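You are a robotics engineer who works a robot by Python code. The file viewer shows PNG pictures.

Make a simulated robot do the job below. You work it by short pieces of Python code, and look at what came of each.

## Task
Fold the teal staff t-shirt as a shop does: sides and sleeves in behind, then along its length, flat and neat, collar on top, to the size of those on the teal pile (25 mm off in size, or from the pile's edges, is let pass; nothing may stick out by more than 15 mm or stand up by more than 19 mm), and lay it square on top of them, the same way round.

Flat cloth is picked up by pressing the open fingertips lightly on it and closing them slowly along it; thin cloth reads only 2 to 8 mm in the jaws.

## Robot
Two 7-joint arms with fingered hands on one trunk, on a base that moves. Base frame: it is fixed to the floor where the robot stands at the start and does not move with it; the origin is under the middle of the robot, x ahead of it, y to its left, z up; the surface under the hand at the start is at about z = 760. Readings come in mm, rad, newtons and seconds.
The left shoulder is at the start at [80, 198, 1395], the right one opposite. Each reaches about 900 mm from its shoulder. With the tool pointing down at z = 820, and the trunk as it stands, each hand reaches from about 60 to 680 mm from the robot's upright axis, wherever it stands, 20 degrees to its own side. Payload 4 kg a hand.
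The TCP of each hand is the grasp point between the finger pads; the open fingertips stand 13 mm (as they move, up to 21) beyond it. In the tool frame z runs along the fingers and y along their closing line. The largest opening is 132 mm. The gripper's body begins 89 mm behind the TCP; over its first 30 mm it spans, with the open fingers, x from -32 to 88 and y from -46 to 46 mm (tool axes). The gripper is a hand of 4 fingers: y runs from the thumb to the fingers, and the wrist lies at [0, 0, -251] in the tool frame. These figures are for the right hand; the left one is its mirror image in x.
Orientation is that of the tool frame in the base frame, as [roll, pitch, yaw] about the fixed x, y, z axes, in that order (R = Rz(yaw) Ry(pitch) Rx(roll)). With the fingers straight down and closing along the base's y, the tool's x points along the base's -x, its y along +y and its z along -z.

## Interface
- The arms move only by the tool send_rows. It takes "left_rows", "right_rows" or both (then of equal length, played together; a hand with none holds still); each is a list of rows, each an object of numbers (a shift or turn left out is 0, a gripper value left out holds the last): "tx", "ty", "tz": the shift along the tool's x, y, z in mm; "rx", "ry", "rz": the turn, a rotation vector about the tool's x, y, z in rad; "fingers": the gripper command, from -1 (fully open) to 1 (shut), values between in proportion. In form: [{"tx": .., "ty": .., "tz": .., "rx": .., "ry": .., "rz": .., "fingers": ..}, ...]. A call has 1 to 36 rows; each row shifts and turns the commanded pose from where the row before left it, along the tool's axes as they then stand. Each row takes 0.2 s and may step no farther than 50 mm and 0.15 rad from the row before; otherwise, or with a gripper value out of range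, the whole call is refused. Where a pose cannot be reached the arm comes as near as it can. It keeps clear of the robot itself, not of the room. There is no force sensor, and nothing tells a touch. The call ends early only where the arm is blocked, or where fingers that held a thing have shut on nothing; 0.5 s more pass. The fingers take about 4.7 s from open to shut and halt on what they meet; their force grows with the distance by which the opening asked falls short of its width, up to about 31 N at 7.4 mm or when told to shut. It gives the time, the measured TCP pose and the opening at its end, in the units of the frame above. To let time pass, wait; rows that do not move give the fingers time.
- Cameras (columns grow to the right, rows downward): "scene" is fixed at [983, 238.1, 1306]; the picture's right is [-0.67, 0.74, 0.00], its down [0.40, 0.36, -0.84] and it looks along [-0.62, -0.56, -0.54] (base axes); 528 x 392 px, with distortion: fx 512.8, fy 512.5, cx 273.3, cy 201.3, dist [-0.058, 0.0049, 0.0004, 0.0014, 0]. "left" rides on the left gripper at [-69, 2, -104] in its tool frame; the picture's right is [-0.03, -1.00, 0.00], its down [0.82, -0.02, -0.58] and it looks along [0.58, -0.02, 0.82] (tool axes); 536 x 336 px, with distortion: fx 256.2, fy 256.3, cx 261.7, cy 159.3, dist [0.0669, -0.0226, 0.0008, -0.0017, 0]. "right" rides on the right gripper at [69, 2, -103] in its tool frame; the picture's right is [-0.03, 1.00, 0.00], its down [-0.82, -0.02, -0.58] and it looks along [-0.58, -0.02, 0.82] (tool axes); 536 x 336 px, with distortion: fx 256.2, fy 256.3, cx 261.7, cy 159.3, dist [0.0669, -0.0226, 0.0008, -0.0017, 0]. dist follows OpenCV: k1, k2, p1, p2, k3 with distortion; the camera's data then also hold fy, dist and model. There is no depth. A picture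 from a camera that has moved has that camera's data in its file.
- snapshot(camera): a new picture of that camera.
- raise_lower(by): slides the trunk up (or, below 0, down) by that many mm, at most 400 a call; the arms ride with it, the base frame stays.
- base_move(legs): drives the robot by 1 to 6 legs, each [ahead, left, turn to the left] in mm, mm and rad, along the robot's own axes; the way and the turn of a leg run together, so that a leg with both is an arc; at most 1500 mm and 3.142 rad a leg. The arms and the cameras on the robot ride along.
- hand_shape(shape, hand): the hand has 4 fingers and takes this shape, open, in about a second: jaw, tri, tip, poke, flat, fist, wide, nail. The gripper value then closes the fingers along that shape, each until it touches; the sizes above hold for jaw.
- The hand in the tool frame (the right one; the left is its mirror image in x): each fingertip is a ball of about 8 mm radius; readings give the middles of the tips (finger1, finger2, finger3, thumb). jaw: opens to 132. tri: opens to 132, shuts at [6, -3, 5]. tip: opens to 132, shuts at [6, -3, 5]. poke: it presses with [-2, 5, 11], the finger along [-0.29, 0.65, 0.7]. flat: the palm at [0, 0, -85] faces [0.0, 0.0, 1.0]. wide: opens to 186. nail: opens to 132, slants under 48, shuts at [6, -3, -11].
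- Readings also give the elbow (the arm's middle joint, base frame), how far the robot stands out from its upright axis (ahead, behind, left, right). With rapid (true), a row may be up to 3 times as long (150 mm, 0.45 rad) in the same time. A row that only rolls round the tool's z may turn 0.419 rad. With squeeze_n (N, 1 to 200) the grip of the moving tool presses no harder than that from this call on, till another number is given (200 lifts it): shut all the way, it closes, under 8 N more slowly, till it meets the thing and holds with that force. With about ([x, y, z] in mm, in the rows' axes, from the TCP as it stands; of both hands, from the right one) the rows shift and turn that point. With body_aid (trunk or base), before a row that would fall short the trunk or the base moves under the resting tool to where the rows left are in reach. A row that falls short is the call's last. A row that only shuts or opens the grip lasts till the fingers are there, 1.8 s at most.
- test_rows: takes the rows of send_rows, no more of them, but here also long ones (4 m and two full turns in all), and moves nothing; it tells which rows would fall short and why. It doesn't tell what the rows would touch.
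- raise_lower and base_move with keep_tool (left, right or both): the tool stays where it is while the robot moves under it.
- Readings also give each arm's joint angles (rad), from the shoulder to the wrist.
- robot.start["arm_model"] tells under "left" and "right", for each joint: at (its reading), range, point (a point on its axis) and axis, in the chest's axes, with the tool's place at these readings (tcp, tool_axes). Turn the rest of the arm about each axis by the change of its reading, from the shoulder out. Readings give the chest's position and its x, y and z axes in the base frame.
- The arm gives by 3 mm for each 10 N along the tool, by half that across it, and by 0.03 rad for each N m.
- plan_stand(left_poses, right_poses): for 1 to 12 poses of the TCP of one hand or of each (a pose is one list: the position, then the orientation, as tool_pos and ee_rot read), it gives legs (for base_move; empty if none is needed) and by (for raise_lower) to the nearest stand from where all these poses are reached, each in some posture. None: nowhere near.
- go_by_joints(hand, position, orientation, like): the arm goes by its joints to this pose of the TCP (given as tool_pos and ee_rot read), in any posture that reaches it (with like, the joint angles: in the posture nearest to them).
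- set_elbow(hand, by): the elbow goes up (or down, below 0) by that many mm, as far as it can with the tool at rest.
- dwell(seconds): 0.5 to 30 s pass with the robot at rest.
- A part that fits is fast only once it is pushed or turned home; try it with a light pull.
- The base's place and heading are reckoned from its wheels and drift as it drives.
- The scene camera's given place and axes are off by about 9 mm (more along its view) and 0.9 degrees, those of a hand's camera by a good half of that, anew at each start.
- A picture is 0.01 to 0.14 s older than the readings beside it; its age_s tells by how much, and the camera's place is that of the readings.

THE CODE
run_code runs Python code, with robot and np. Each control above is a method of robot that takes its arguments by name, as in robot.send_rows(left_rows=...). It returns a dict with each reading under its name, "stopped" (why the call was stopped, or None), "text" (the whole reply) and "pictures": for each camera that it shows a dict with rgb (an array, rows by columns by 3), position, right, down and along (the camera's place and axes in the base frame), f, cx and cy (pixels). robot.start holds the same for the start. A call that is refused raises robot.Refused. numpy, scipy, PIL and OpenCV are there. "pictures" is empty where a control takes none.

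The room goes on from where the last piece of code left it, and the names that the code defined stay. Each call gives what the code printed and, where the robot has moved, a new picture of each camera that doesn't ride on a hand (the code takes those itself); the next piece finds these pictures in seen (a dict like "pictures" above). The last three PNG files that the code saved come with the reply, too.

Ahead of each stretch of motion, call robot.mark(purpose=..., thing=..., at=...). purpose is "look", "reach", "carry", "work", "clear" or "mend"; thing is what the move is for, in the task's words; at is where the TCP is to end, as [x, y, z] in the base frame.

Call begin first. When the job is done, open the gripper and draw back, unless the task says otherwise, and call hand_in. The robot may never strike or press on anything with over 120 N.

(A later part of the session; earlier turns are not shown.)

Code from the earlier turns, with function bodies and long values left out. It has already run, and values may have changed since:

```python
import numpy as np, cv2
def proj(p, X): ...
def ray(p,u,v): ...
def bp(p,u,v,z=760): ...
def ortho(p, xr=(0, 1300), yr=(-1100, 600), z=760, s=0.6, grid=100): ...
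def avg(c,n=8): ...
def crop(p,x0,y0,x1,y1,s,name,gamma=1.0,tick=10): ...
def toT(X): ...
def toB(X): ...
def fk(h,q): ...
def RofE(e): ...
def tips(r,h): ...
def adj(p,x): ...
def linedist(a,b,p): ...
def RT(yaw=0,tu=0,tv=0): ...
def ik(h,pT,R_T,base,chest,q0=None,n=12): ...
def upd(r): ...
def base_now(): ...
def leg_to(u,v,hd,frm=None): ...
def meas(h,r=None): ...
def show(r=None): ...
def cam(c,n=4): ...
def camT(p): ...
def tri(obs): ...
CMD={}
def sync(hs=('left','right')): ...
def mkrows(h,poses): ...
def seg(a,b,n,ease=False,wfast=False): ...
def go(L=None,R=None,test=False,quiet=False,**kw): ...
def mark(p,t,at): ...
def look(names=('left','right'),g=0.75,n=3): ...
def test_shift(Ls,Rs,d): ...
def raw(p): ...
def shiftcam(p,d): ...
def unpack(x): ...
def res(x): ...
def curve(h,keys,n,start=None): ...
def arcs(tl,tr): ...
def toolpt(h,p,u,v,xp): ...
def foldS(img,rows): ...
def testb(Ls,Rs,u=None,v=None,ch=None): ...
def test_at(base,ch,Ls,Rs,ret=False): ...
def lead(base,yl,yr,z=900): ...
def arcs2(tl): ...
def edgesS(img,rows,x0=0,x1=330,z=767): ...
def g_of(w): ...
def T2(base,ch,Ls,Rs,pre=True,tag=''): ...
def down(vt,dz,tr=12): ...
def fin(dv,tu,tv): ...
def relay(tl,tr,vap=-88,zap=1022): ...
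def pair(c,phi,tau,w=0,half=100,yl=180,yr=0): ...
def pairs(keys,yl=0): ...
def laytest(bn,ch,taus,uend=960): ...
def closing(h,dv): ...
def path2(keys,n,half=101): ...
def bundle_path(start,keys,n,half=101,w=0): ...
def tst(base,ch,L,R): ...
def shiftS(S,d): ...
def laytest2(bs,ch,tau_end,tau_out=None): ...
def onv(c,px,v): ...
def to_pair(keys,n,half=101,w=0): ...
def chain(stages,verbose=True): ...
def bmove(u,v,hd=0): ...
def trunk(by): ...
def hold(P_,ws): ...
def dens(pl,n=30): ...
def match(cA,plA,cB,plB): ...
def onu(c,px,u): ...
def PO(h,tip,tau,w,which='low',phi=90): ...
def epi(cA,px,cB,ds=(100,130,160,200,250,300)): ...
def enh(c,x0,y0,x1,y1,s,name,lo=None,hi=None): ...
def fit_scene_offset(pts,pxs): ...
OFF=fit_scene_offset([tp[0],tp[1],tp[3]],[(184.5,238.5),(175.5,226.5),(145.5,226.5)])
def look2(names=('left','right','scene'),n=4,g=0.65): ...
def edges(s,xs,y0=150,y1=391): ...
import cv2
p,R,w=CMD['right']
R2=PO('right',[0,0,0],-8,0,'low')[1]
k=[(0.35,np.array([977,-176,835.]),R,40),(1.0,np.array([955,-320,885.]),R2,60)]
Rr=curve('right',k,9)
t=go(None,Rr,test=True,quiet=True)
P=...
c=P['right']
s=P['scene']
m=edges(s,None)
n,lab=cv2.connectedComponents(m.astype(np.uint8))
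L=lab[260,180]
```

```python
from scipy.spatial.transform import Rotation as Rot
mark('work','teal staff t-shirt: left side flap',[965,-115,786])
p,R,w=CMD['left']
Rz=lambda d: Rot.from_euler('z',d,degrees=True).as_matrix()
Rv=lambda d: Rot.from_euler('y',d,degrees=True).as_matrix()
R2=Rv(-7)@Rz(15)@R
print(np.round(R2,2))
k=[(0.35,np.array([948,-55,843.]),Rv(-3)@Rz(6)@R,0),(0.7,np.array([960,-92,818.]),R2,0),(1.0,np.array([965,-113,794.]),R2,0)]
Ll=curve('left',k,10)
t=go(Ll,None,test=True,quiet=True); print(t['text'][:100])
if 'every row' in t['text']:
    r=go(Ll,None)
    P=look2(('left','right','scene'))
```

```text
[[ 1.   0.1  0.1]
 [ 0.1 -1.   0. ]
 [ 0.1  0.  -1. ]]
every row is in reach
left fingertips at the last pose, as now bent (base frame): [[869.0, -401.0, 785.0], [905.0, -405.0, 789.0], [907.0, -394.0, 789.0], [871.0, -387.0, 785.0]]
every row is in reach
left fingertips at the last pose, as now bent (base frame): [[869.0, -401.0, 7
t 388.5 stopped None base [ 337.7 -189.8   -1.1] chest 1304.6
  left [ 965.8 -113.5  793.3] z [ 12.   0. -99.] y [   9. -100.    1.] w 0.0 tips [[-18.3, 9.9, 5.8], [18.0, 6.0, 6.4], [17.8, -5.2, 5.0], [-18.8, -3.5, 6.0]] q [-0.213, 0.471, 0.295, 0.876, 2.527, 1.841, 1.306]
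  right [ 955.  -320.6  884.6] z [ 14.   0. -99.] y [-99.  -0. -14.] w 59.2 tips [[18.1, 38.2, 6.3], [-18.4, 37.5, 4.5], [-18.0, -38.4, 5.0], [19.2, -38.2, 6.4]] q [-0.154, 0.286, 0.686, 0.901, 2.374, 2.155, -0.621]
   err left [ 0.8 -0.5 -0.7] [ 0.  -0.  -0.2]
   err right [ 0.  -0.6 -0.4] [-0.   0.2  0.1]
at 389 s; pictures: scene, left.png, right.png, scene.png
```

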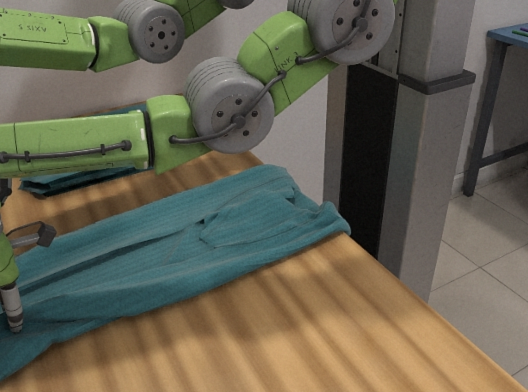

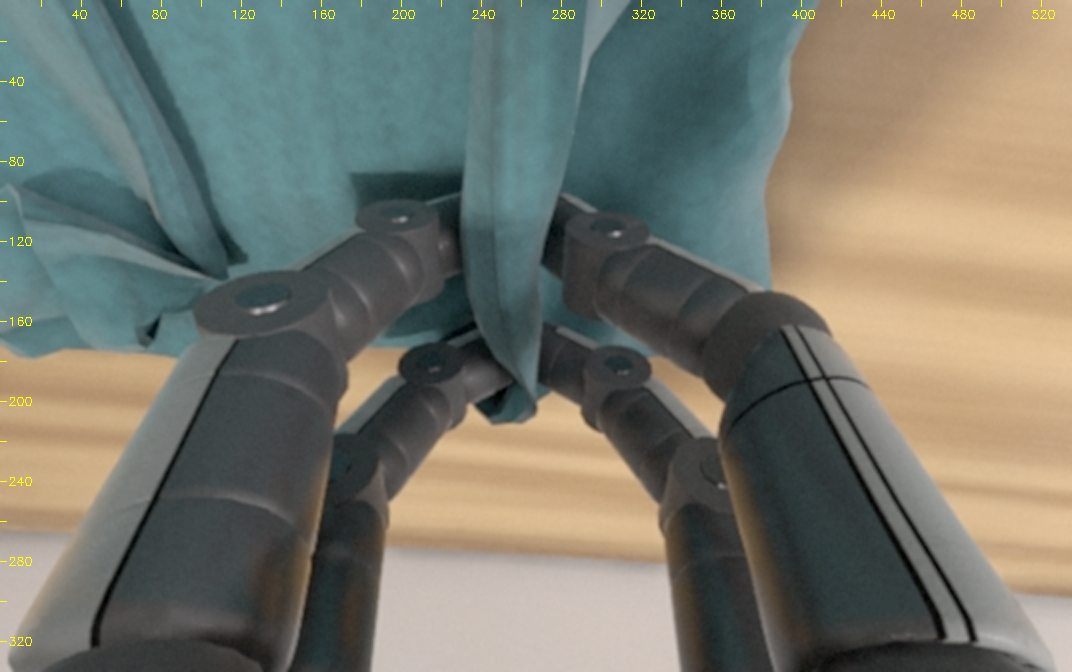

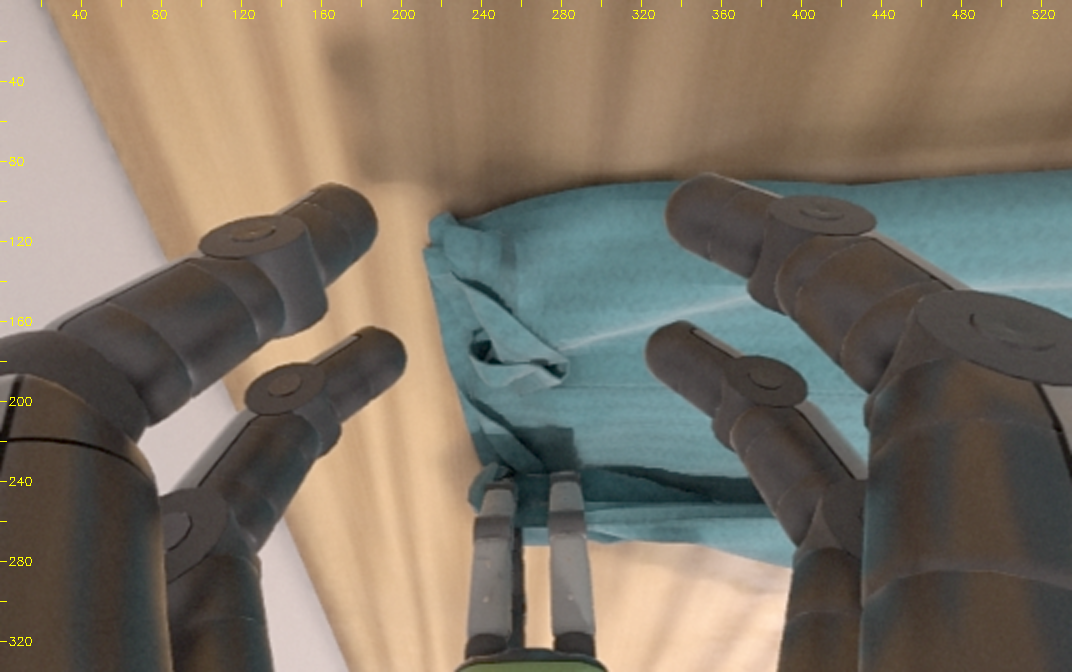

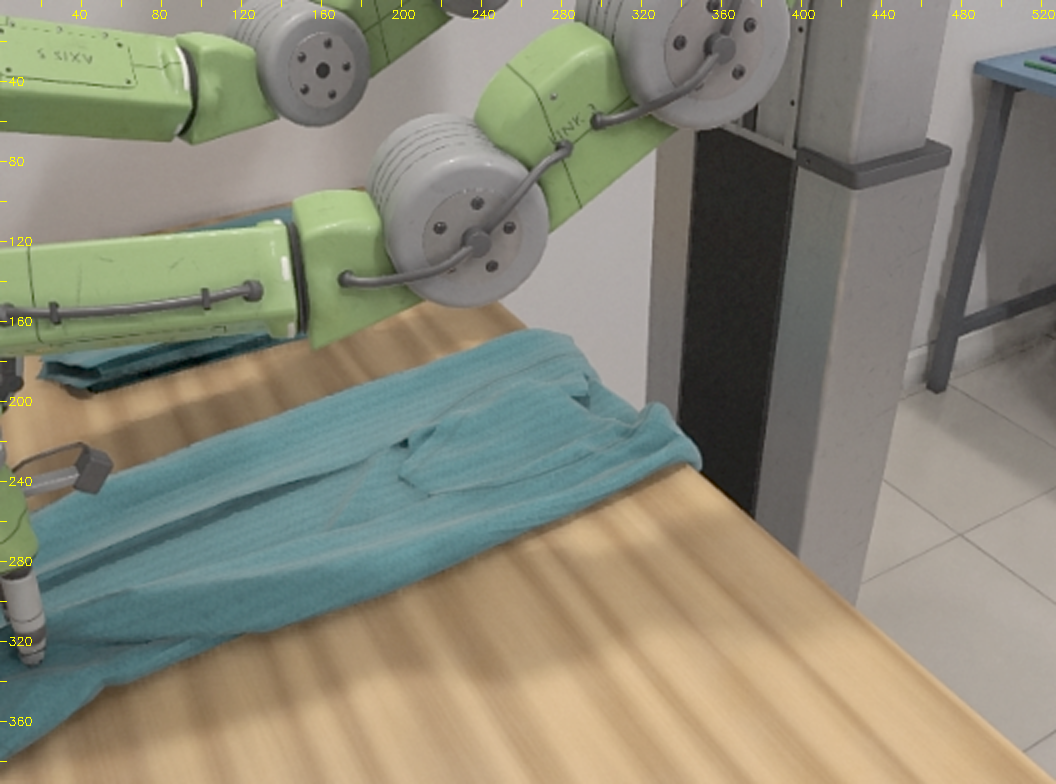

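```python
c=P['right']; s=P['scene']; l=P['left']
for px in [(408,0),(396,25),(395,55),(383,90),(385,140),(325,177),(190,173),(85,177),(10,178)]:
    print('Lfold',px,[np.round(bp(l,*px,z=z)) for z in (764,772)])
for px in [(262,271),(300,270),(345,272),(370,278),(395,283)]:
    print('R far fold',px,[np.round(bp(c,*px,z=z)) for z in (764,772)])
def outline(s,zr=770,zl=764,xs=range(10,350,20),seed=(260,180)):
    m=edges(s,None)
    n,lab=cv2.connectedComponents(m.astype(np.uint8))
    L=lab[seed]
    for x in xs:
        ys=np.where(lab[:,x]==L)[0]
        if len(ys)==0: continue
        a,b=ys.min()-0.5,ys.max()+0.5
        print(x,a,b,'right',np.round(bp(s,x,a,z=zr)[:2]),'left',np.round(bp(s,x,b,z=zl)[:2]))
outline(s)
enh(s,0,150,360,391,3,'a.png')
```

```text
Lfold (408, 0) [array([904., -64., 764.]), array([903., -68., 772.])]
Lfold (396, 25) [array([913., -64., 764.]), array([911., -68., 772.])]
Lfold (395, 55) [array([925., -59., 764.]), array([923., -63., 772.])]
Lfold (383, 90) [array([942., -57., 764.]), array([939., -61., 772.])]
Lfold (385, 140) [array([973., -42., 764.]), array([967., -47., 772.])]
Lfold (325, 177) [array([1008.,  -68.,  764.]), array([1000.,  -72.,  772.])]
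Lfold (190, 173) [array([1015., -160.,  764.]), array([1007., -158.,  772.])]
Lfold (85, 177) [array([1027., -230.,  764.]), array([1018., -223.,  772.])]
Lfold (10, 178) [array([1033., -279.,  764.]), array([1024., -269.,  772.])]
R far fold (262, 271) [array([978., -18., 764.]), array([977., -32., 772.])]
R far fold (300, 270) [array([922., -33., 764.]), array([923., -46., 772.])]
R far fold (345, 272) [array([860., -42., 764.]), array([863., -55., 772.])]
R far fold (370, 278) [array([826., -36., 764.]), array([830., -48., 772.])]
R far fold (395, 283) [array([793., -32., 764.]), array([798., -45., 772.])]
10 330.5 373.5 right [ 954. -117.] left [964. -45.]
30 249.5 360.5 right [ 902. -295.] left [937. -54.]
50 243.5 343.5 right [ 869. -295.] left [909. -72.]
70 232.5 337.5 right [ 832. -310.] left [882. -69.]
90 225.5 328.5 right [ 797. -313.] left [854. -72.]
110 217.5 320.5 right [ 759. -320.] left [825. -73.]
130 210.5 314.5 right [ 720. -323.] left [797. -71.]
150 202.5 309.5 right [ 680. -330.] left [768. -66.]
170 195.5 302.5 right [ 638. -335.] left [738. -65.]
190 189.5 296.5 right [ 596. -335.] left [708. -62.]
210 183.5 288.5 right [ 553. -336.] left [675. -63.]
230 176.5 279.5 right [ 507. -341.] left [640. -66.]
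250 168.5 270.5 right [ 457. -349.] left [603. -69.]
270 164.5 261.5 right [ 412. -343.] left [565. -73.]
290 175.5 253.5 right [ 400. -282.] left [527. -74.]
310 198.5 243.5 right [ 412. -189.] left [484. -80.]
330 201.5 232.5 right [ 385. -162.] left [437. -88.]
at 389 s; pictures: a.png
```

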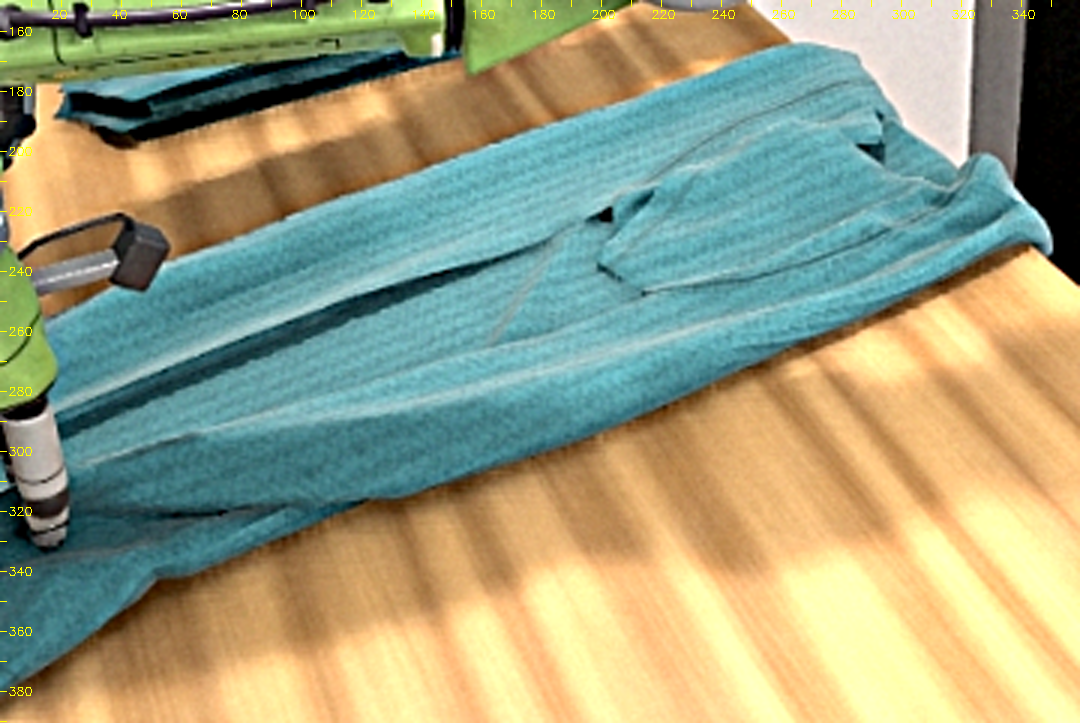

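```python
P=look2(('left','right','scene'),n=8)
c=P['right']; s=P['scene']; l=P['left']
enh(l,150,0,430,230,4,'a.png')
enh(c,220,190,420,310,5,'b.png')
enh(s,0,250,200,391,5,'c.png')
```

```text
at 389 s; pictures: a.png, b.png, c.png
```

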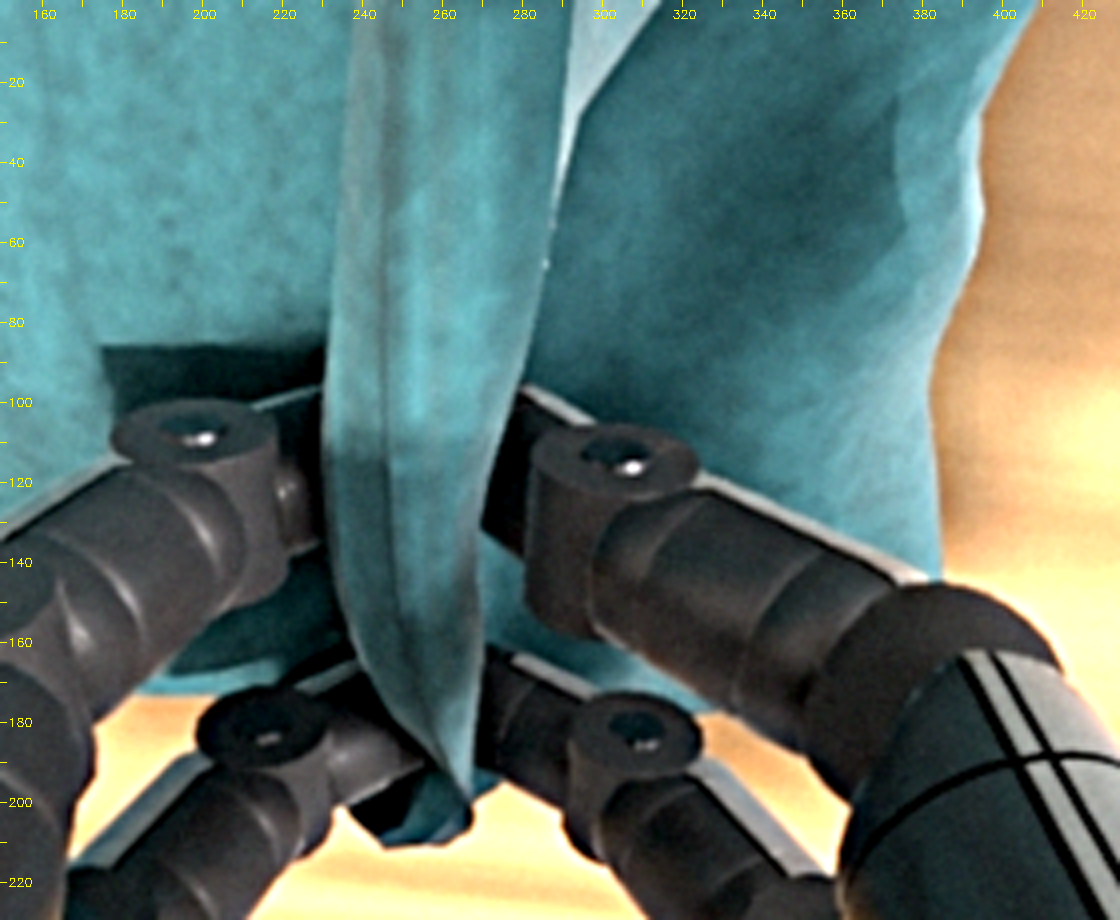

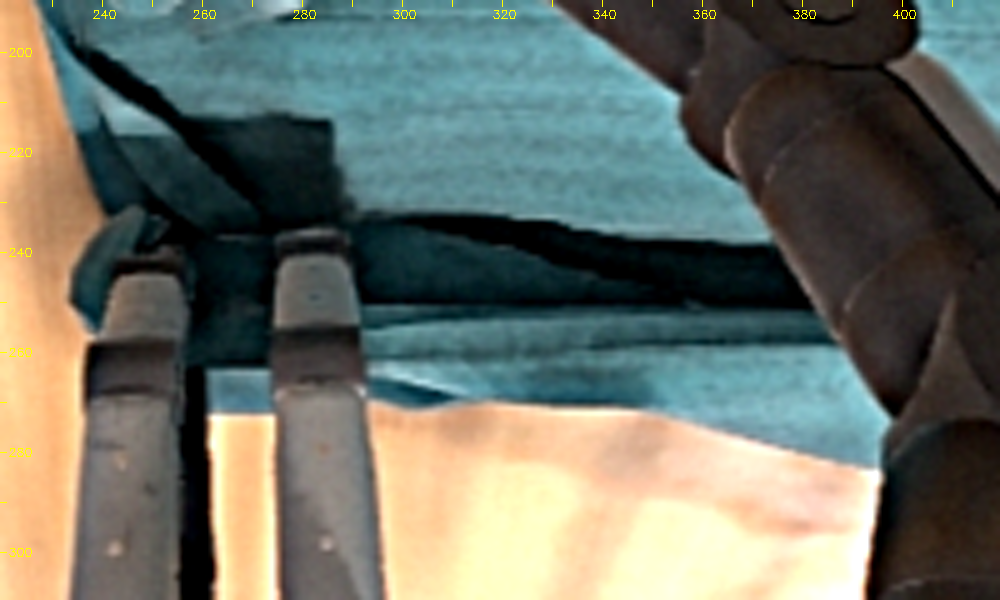

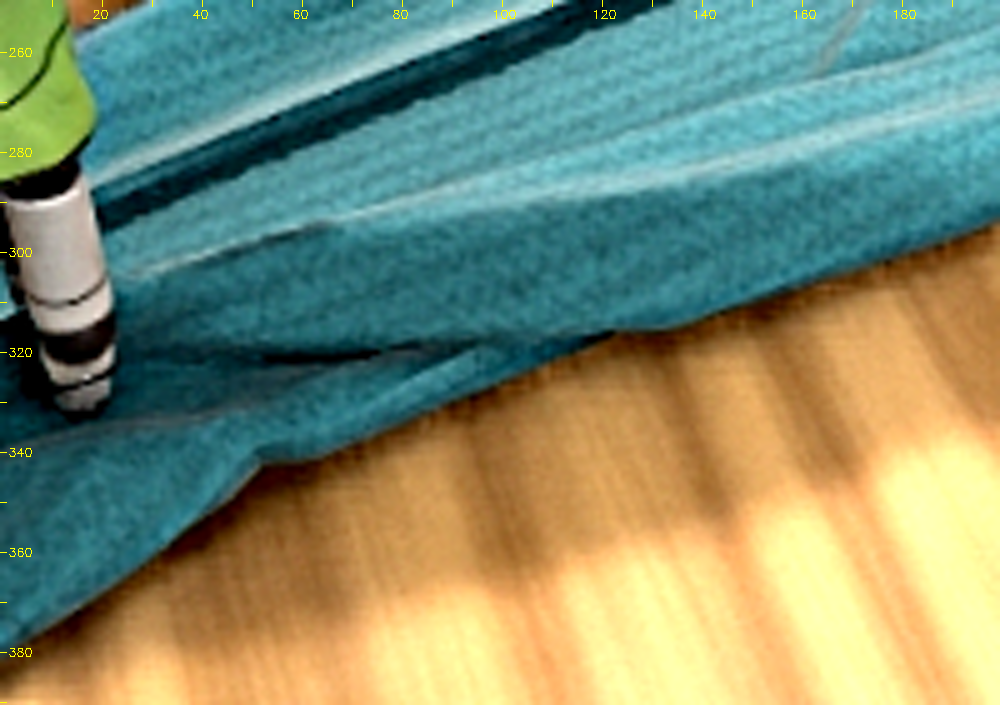

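```python
p,R,w=CMD['left']
k=[(0.5,np.array([959,-97,797.]),R,0),(1.0,np.array([956,-84,786.]),R,0)]
Ll=curve('left',k,6)
r=go(Ll,None)
P=look2(('left','right','scene'))
outline(P['scene'])
```

```text
t 391.0 stopped None base [ 337.7 -189.8   -1.1] chest 1304.6
  left [956.7 -84.  785. ] z [ 12.   0. -99.] y [   9. -100.    1.] w 0.0 tips [[-18.3, 9.9, 5.8], [18.0, 6.0, 6.4], [17.8, -5.2, 5.0], [-18.8, -3.5, 6.0]] q [-0.161, 0.4, 0.319, 0.93, 2.529, 1.85, 1.248]
  right [ 955.  -320.6  884.6] z [ 14.   0. -99.] y [-99.  -0. -14.] w 59.2 tips [[18.1, 38.2, 6.3], [-18.4, 37.5, 4.5], [-18.0, -38.4, 5.0], [19.2, -38.2, 6.4]] q [-0.154, 0.286, 0.686, 0.901, 2.374, 2.155, -0.621]
   err left [ 0.7 -0.  -1. ] [ 0.  -0.  -0.2]
   err right [ 0.  -0.6 -0.4] [-0.   0.2  0.1]
10 310.5 386.5 right [ 949. -158.] left [966. -24.]
30 262.5 368.5 right [ 907. -259.] left [939. -41.]
50 258.5 352.5 right [ 876. -253.] left [911. -55.]
70 232.5 342.5 right [ 832. -310.] left [884. -60.]
90 224.5 331.5 right [ 796. -316.] left [855. -66.]
110 217.5 321.5 right [ 759. -320.] left [826. -71.]
130 210.5 318.5 right [ 720. -323.] left [799. -63.]
150 202.5 314.5 right [ 680. -330.] left [772. -56.]
170 195.5 306.5 right [ 638. -335.] left [741. -57.]
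190 189.5 297.5 right [ 596. -335.] left [709. -60.]
210 183.5 289.5 right [ 553. -336.] left [676. -61.]
230 176.5 280.5 right [ 507. -341.] left [641. -64.]
250 168.5 271.5 right [ 457. -349.] left [604. -67.]
270 164.5 263.5 right [ 412. -343.] left [568. -68.]
290 175.5 253.5 right [ 400. -282.] left [527. -74.]
310 198.5 244.5 right [ 412. -189.] left [485. -78.]
330 201.5 233.5 right [ 385. -162.] left [438. -86.]
at 391 s; pictures: scene, left.png, right.png, scene.png
```

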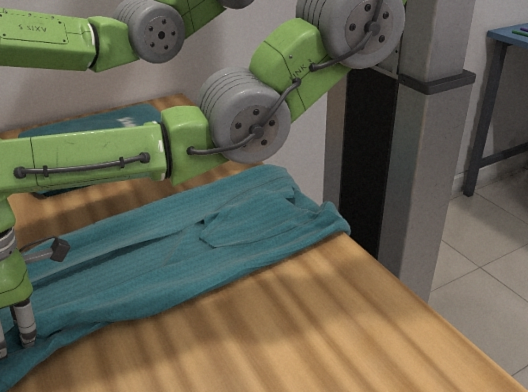

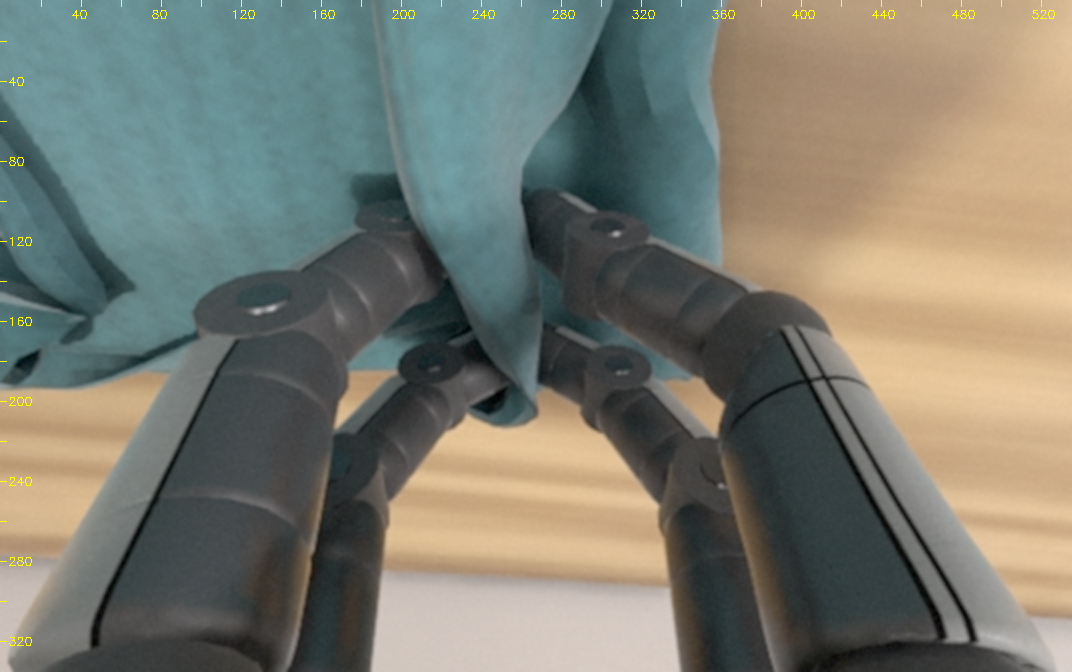

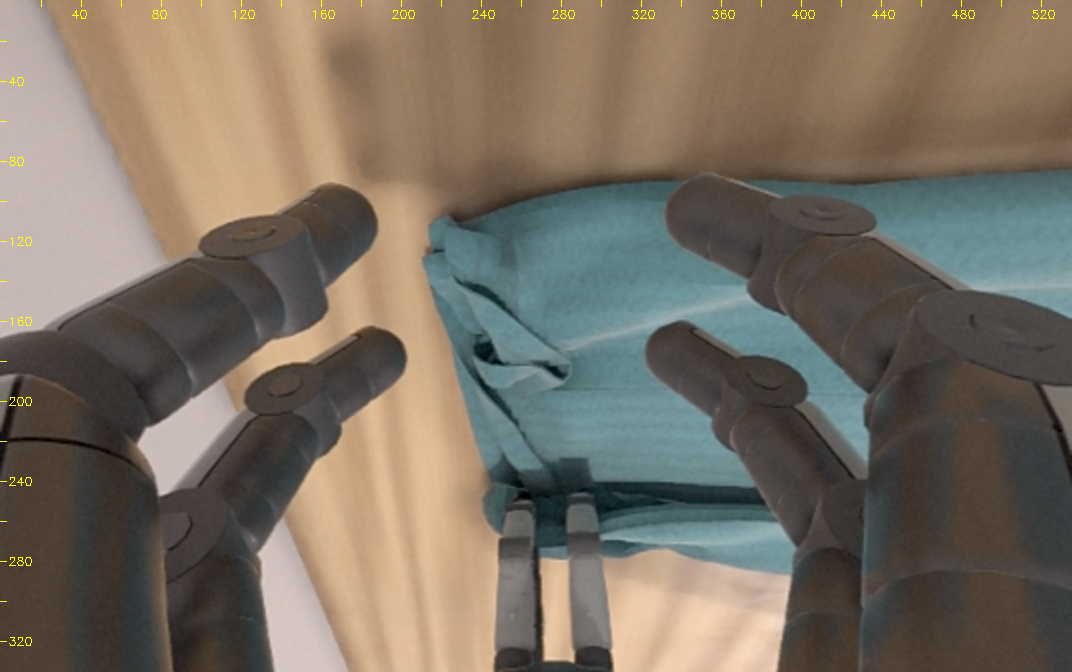

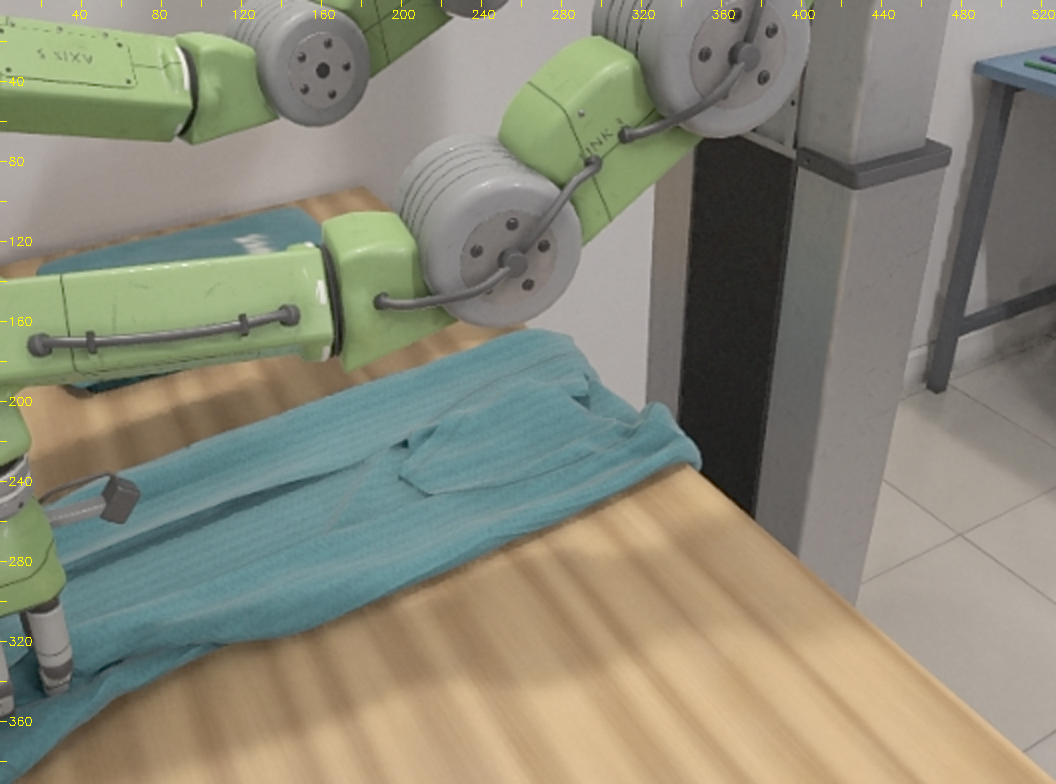

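```python
mark('clear','teal staff t-shirt: left side flap',[930,-85,870])
p,R,w=CMD['left']
Ll=seg(CMD['left'],(np.array([956,-92,785.]),R,100),14)
r=go(Ll,None)
P=look2(('left','right','scene'))
```

```text
t 398.4 stopped None base [ 337.7 -189.8   -1.1] chest 1304.6
  left [956.2 -92.1 783.6] z [ 12.   0. -99.] y [   9. -100.    1.] w 96.2 tips [[-18.0, 56.3, 5.2], [17.8, 57.7, 4.7], [17.9, -56.5, 4.7], [-17.7, -57.1, 5.0]] q [-0.178, 0.408, 0.312, 0.925, 2.531, 1.843, 1.271]
  right [ 955.  -320.6  884.6] z [ 14.   0. -99.] y [-99.  -0. -14.] w 59.2 tips [[18.1, 38.2, 6.3], [-18.4, 37.5, 4.5], [-18.0, -38.4, 5.0], [19.2, -38.2, 6.4]] q [-0.154, 0.286, 0.686, 0.901, 2.374, 2.155, -0.621]
   err left [ 0.2 -0.1 -1.4] [ 0.1 -0.1 -0.1]
   err right [ 0.  -0.6 -0.4] [-0.   0.2  0.1]
at 398 s; pictures: scene, left.png, right.png, scene.png
```

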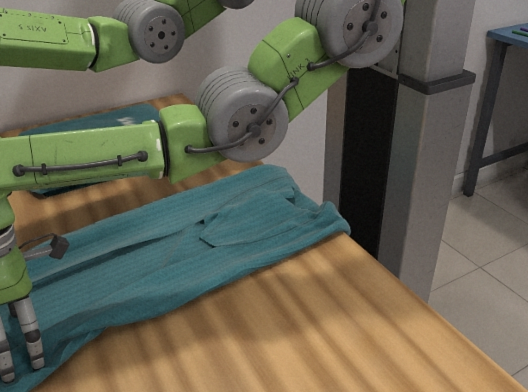

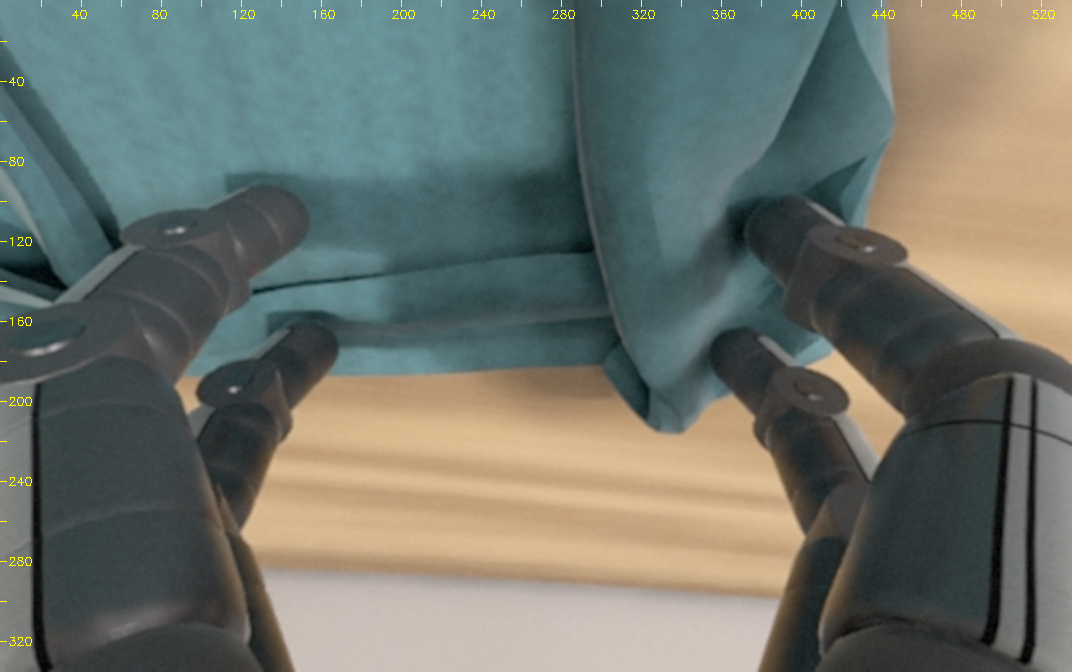

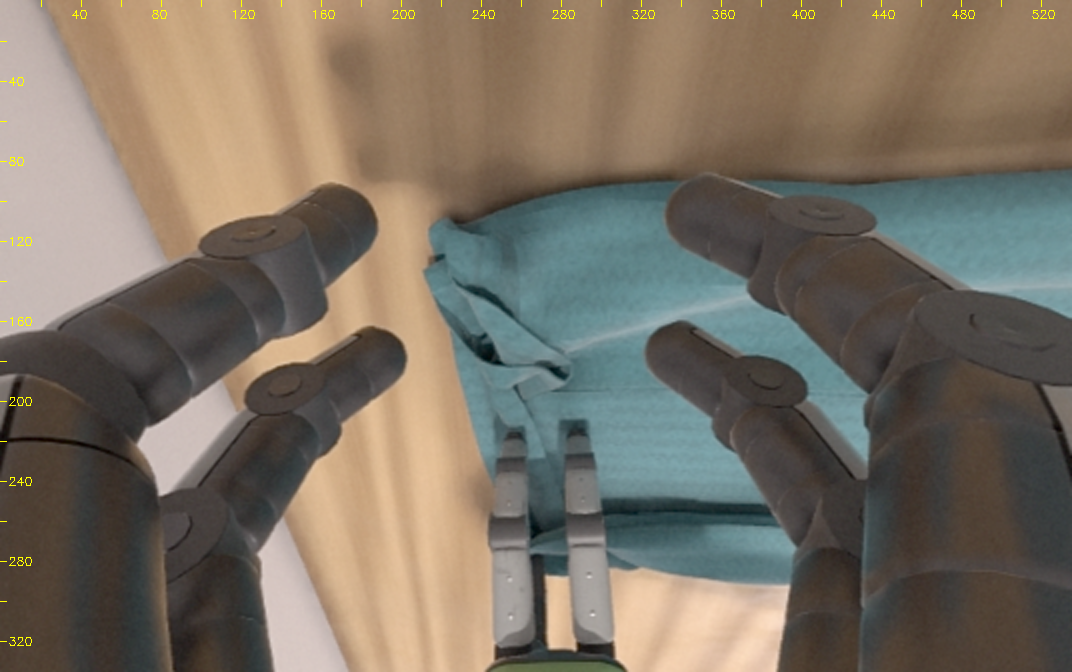

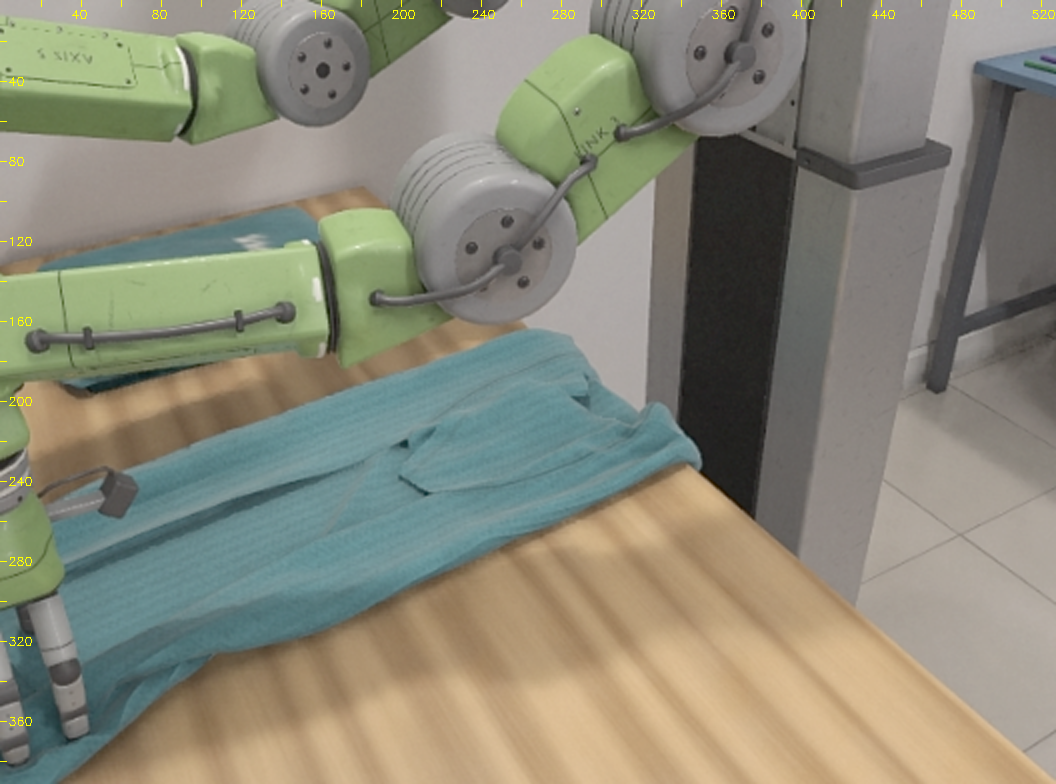

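```python
P=look2(('left','right','scene'),n=8)
c=P['right']; s=P['scene']; l=P['left']
enh(l,250,0,480,230,4,'a.png')
enh(s,0,230,260,391,4,'c.png')
enh(c,220,190,420,310,5,'b.png')
for px in [(286,0),(288,50),(293,100),(305,150),(325,210),(340,215),(410,15),(385,75),(440,0),(447,55),(433,110),(415,177)]:
    print('L',px,[np.round(bp(l,*px,z=z)) for z in (764,775,790)])
for px in [(305,256),(385,258),(305,250),(385,251),(305,283),(390,291)]:
    print('R',px,[np.round(bp(c,*px,z=z)) for z in (764,775,790)])
outline(s)
```

```text
L (286, 0) [array([897., -92., 764.]), array([895., -93., 775.]), array([893., -95., 790.])]
L (288, 50) [array([915., -88., 764.]), array([911., -90., 775.]), array([906., -92., 790.])]
L (293, 100) [array([938., -82., 764.]), array([932., -84., 775.]), array([924., -86., 790.])]
L (305, 150) [array([969., -69., 764.]), array([960., -72., 775.]), array([948., -76., 790.])]
L (325, 210) [array([1023.,  -42.,  764.]), array([1008.,  -48.,  775.]), array([989., -56., 790.])]
L (340, 215) [array([1027.,  -30.,  764.]), array([1012.,  -37.,  775.]), array([992., -46., 790.])]
L (410, 15) [array([898., -44., 764.]), array([896., -50., 775.]), array([893., -57., 790.])]
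L (385, 75) [array([921., -43., 764.]), array([917., -49., 775.]), array([911., -57., 790.])]
L (440, 0) [array([892., -36., 764.]), array([890., -42., 775.]), array([888., -51., 790.])]
L (447, 55) [array([910., -21., 764.]), array([907., -29., 775.]), array([903., -40., 790.])]
L (433, 110) [array([936., -12., 764.]), array([930., -21., 775.]), array([922., -33., 790.])]
L (415, 177) [array([982.,   3., 764.]), array([972.,  -7., 775.]), array([958., -21., 790.])]
R (305, 256) [array([917., -68., 764.]), array([918., -84., 775.]), array([ 920., -105.,  790.])]
R (385, 258) [array([818., -84., 764.]), array([824., -99., 775.]), array([ 832., -120.,  790.])]
R (305, 250) [array([918., -81., 764.]), array([919., -96., 775.]), array([ 921., -117.,  790.])]
R (385, 251) [array([821., -98., 764.]), array([ 827., -112.,  775.]), array([ 835., -132.,  790.])]
R (305, 283) [array([913.,  -1., 764.]), array([914., -20., 775.]), array([916., -47., 790.])]
R (390, 291) [array([794., -11., 764.]), array([802., -30., 775.]), array([812., -55., 790.])]
10 315.5 391.5 right [ 950. -148.] left [967. -16.]
30 259.5 388.5 right [ 905. -267.] left [944.  -8.]
50 255.5 372.5 right [ 875. -261.] left [917. -21.]
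70 232.5 355.5 right [ 832. -310.] left [889. -37.]
90 225.5 338.5 right [ 797. -313.] left [858. -54.]
110 217.5 324.5 right [ 759. -320.] left [827. -66.]
130 210.5 321.5 right [ 720. -323.] left [801. -57.]
150 202.5 317.5 right [ 680. -330.] left [774. -51.]
170 195.5 309.5 right [ 638. -335.] left [743. -52.]
190 189.5 299.5 right [ 596. -335.] left [710. -56.]
210 183.5 289.5 right [ 553. -336.] left [676. -61.]
230 175.5 281.5 right [ 505. -345.] left [642. -62.]
250 168.5 271.5 right [ 457. -349.] left [604. -67.]
270 164.5 263.5 right [ 412. -343.] left [568. -68.]
290 175.5 254.5 right [ 400. -282.] left [528. -72.]
310 198.5 244.5 right [ 412. -189.] left [485. -78.]
330 201.5 233.5 right [ 385. -162.] left [438. -86.]
at 398 s; pictures: a.png, c.png, b.png
```

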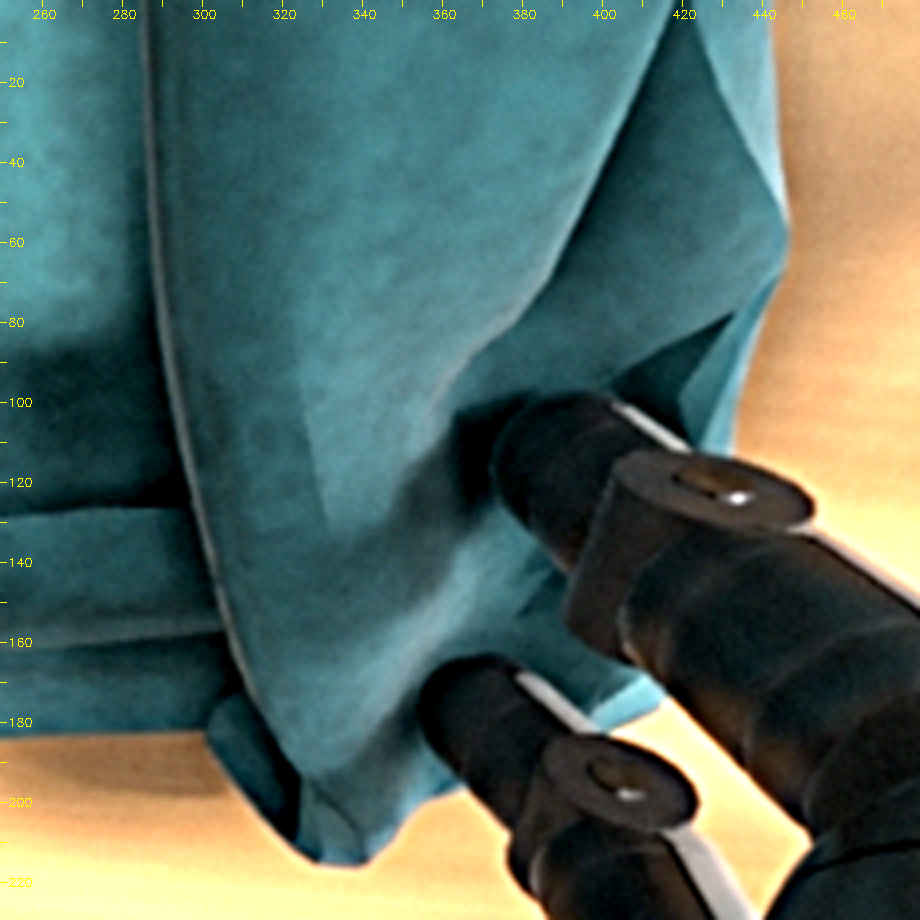

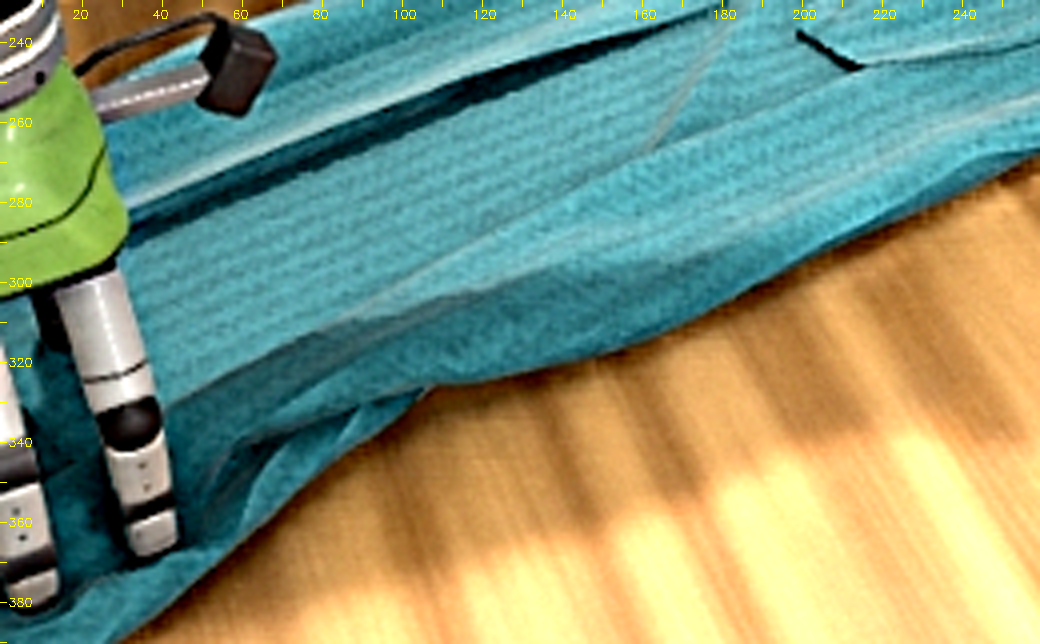

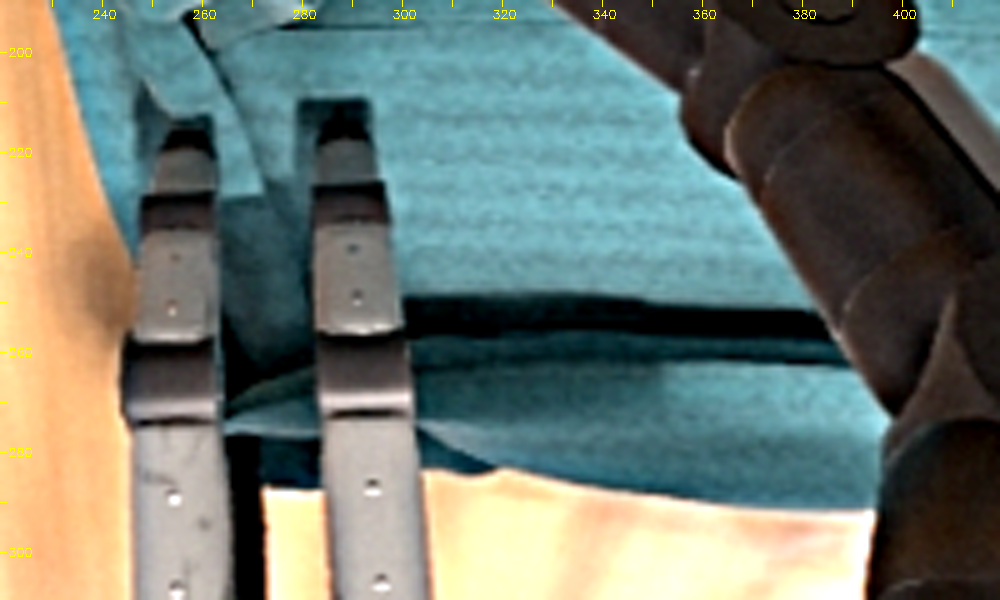

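```python
enh(s,180,150,360,300,6,'a.png')
for px in [(182,224),(200,237),(213,246),(204,222),(215,211),(250,192),(285,187),(293,197),(297,222),(315,214),(325,202),(335,208),(350,230),(265,238),(297,226),(163,266)]:
    print(px,[np.round(bp(s,*px,z=z)) for z in (768,780)])
for px in [(120,184),(200,183),(290,182),(130,146),(200,133),(290,126),(180,161),(300,157)]:
    print('L',px,[np.round(bp(l,*px,z=z)) for z in (764,770)])
```

```text
(182, 224) [array([ 652., -237.,  768.]), array([ 657., -221.,  780.])]
(200, 237) [array([ 639., -185.,  768.]), array([ 644., -170.,  780.])]
(213, 246) [array([ 630., -151.,  768.]), array([ 635., -137.,  780.])]
(204, 222) [array([ 615., -223.,  768.]), array([ 621., -207.,  780.])]
(215, 211) [array([ 584., -245.,  768.]), array([ 591., -228.,  780.])]
(250, 192) [array([ 498., -270.,  768.]), array([ 506., -253.,  780.])]
(285, 187) [array([ 430., -252.,  768.]), array([ 440., -235.,  780.])]
(293, 197) [array([ 435., -213.,  768.]), array([ 445., -197.,  780.])]
(297, 222) [array([ 472., -139.,  768.]), array([ 482., -125.,  780.])]
(315, 214) [array([ 431., -144.,  768.]), array([ 441., -130.,  780.])]
(325, 202) [array([ 393., -168.,  768.]), array([ 404., -153.,  780.])]
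(335, 208) [array([ 388., -142.,  768.]), array([ 399., -127.,  780.])]
(350, 230) [array([406., -72., 768.]), array([416., -60., 780.])]
(265, 238) [array([ 544., -127.,  768.]), array([ 552., -113.,  780.])]
(297, 226) [array([ 479., -129.,  768.]), array([ 488., -115.,  780.])]
(163, 266) [array([ 720., -144.,  768.]), array([ 724., -130.,  780.])]
L (120, 184) [array([1011., -181.,  764.]), array([1004., -177.,  770.])]
L (200, 183) [array([1004., -130.,  764.]), array([ 998., -129.,  770.])]
L (290, 182) [array([997., -72., 764.]), array([990., -74., 770.])]
L (130, 146) [array([ 978., -167.,  764.]), array([ 972., -164.,  770.])]
L (200, 133) [array([ 964., -128.,  764.]), array([ 959., -127.,  770.])]
L (290, 126) [array([953., -80., 764.]), array([949., -81., 770.])]
L (180, 161) [array([ 986., -141.,  764.]), array([ 980., -139.,  770.])]
L (300, 157) [array([974., -70., 764.]), array([969., -72., 770.])]
at 398 s; pictures: a.png
```

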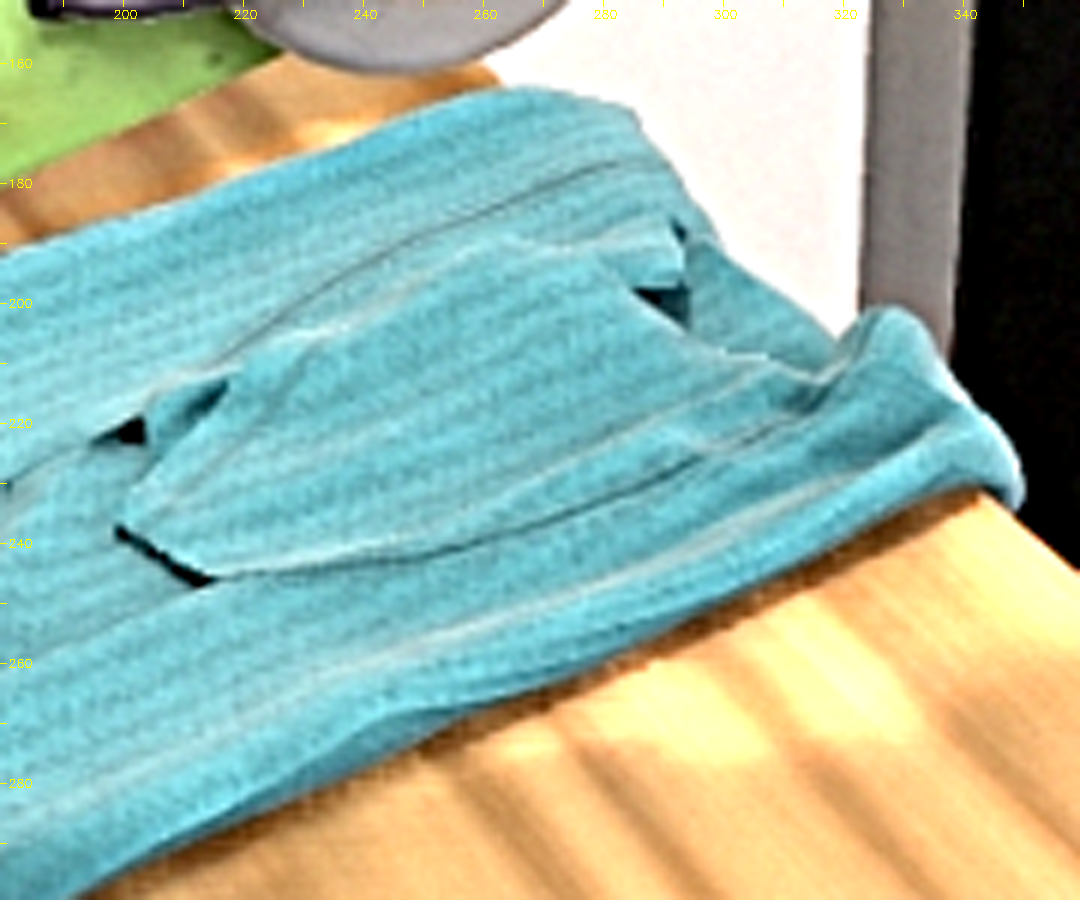

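```python
mark('work','teal staff t-shirt: left side flap',[958,-120,783])
p,R,w=CMD['left']
Ll=seg(CMD['left'],(np.array([960,-119,783.5]),R,46),11)
r=go(Ll,None)
P=look2(('left','right','scene'))
outline(P['scene'])
```

```text
t 401.1 stopped None base [ 337.7 -189.8   -1.1] chest 1304.6
  left [ 960.2 -119.7  781.4] z [ 12.   0. -99.] y [   9. -100.    1.] w 28.2 tips [[-17.8, 6.5, -2.8], [18.1, 8.6, -2.3], [17.8, -9.1, -2.9], [-18.2, -11.7, -0.1]] q [-0.227, 0.464, 0.276, 0.876, 2.541, 1.806, 1.339]
  right [ 955.2 -320.7  884.5] z [ 14.   0. -99.] y [-99.  -0. -14.] w 59.2 tips [[18.1, 38.2, 6.3], [-18.4, 37.5, 4.5], [-18.0, -38.4, 5.0], [19.2, -38.2, 6.4]] q [-0.154, 0.286, 0.686, 0.901, 2.374, 2.155, -0.621]
   err left [ 0.2 -0.7 -2.1] [ 0.  -0.  -0.1]
   err right [ 0.2 -0.7 -0.5] [-0.   0.2  0.2]
10 318.5 370.5 right [ 951. -141.] left [963. -50.]
30 248.5 355.5 right [ 901. -297.] left [936. -63.]
50 248.5 346.5 right [ 871. -280.] left [910. -66.]
70 232.5 335.5 right [ 832. -310.] left [881. -73.]
90 224.5 327.5 right [ 796. -316.] left [854. -74.]
110 217.5 320.5 right [ 759. -320.] left [825. -73.]
130 210.5 316.5 right [ 720. -323.] left [798. -67.]
150 202.5 311.5 right [ 680. -330.] left [770. -62.]
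170 195.5 304.5 right [ 638. -335.] left [740. -61.]
190 189.5 297.5 right [ 596. -335.] left [709. -60.]
210 183.5 289.5 right [ 553. -336.] left [676. -61.]
230 176.5 280.5 right [ 507. -341.] left [641. -64.]
250 168.5 271.5 right [ 457. -349.] left [604. -67.]
270 164.5 263.5 right [ 412. -343.] left [568. -68.]
290 175.5 253.5 right [ 400. -282.] left [527. -74.]
310 198.5 244.5 right [ 412. -189.] left [485. -78.]
330 201.5 233.5 right [ 385. -162.] left [438. -86.]
at 402 s; pictures: scene, left.png, right.png, scene.png
```

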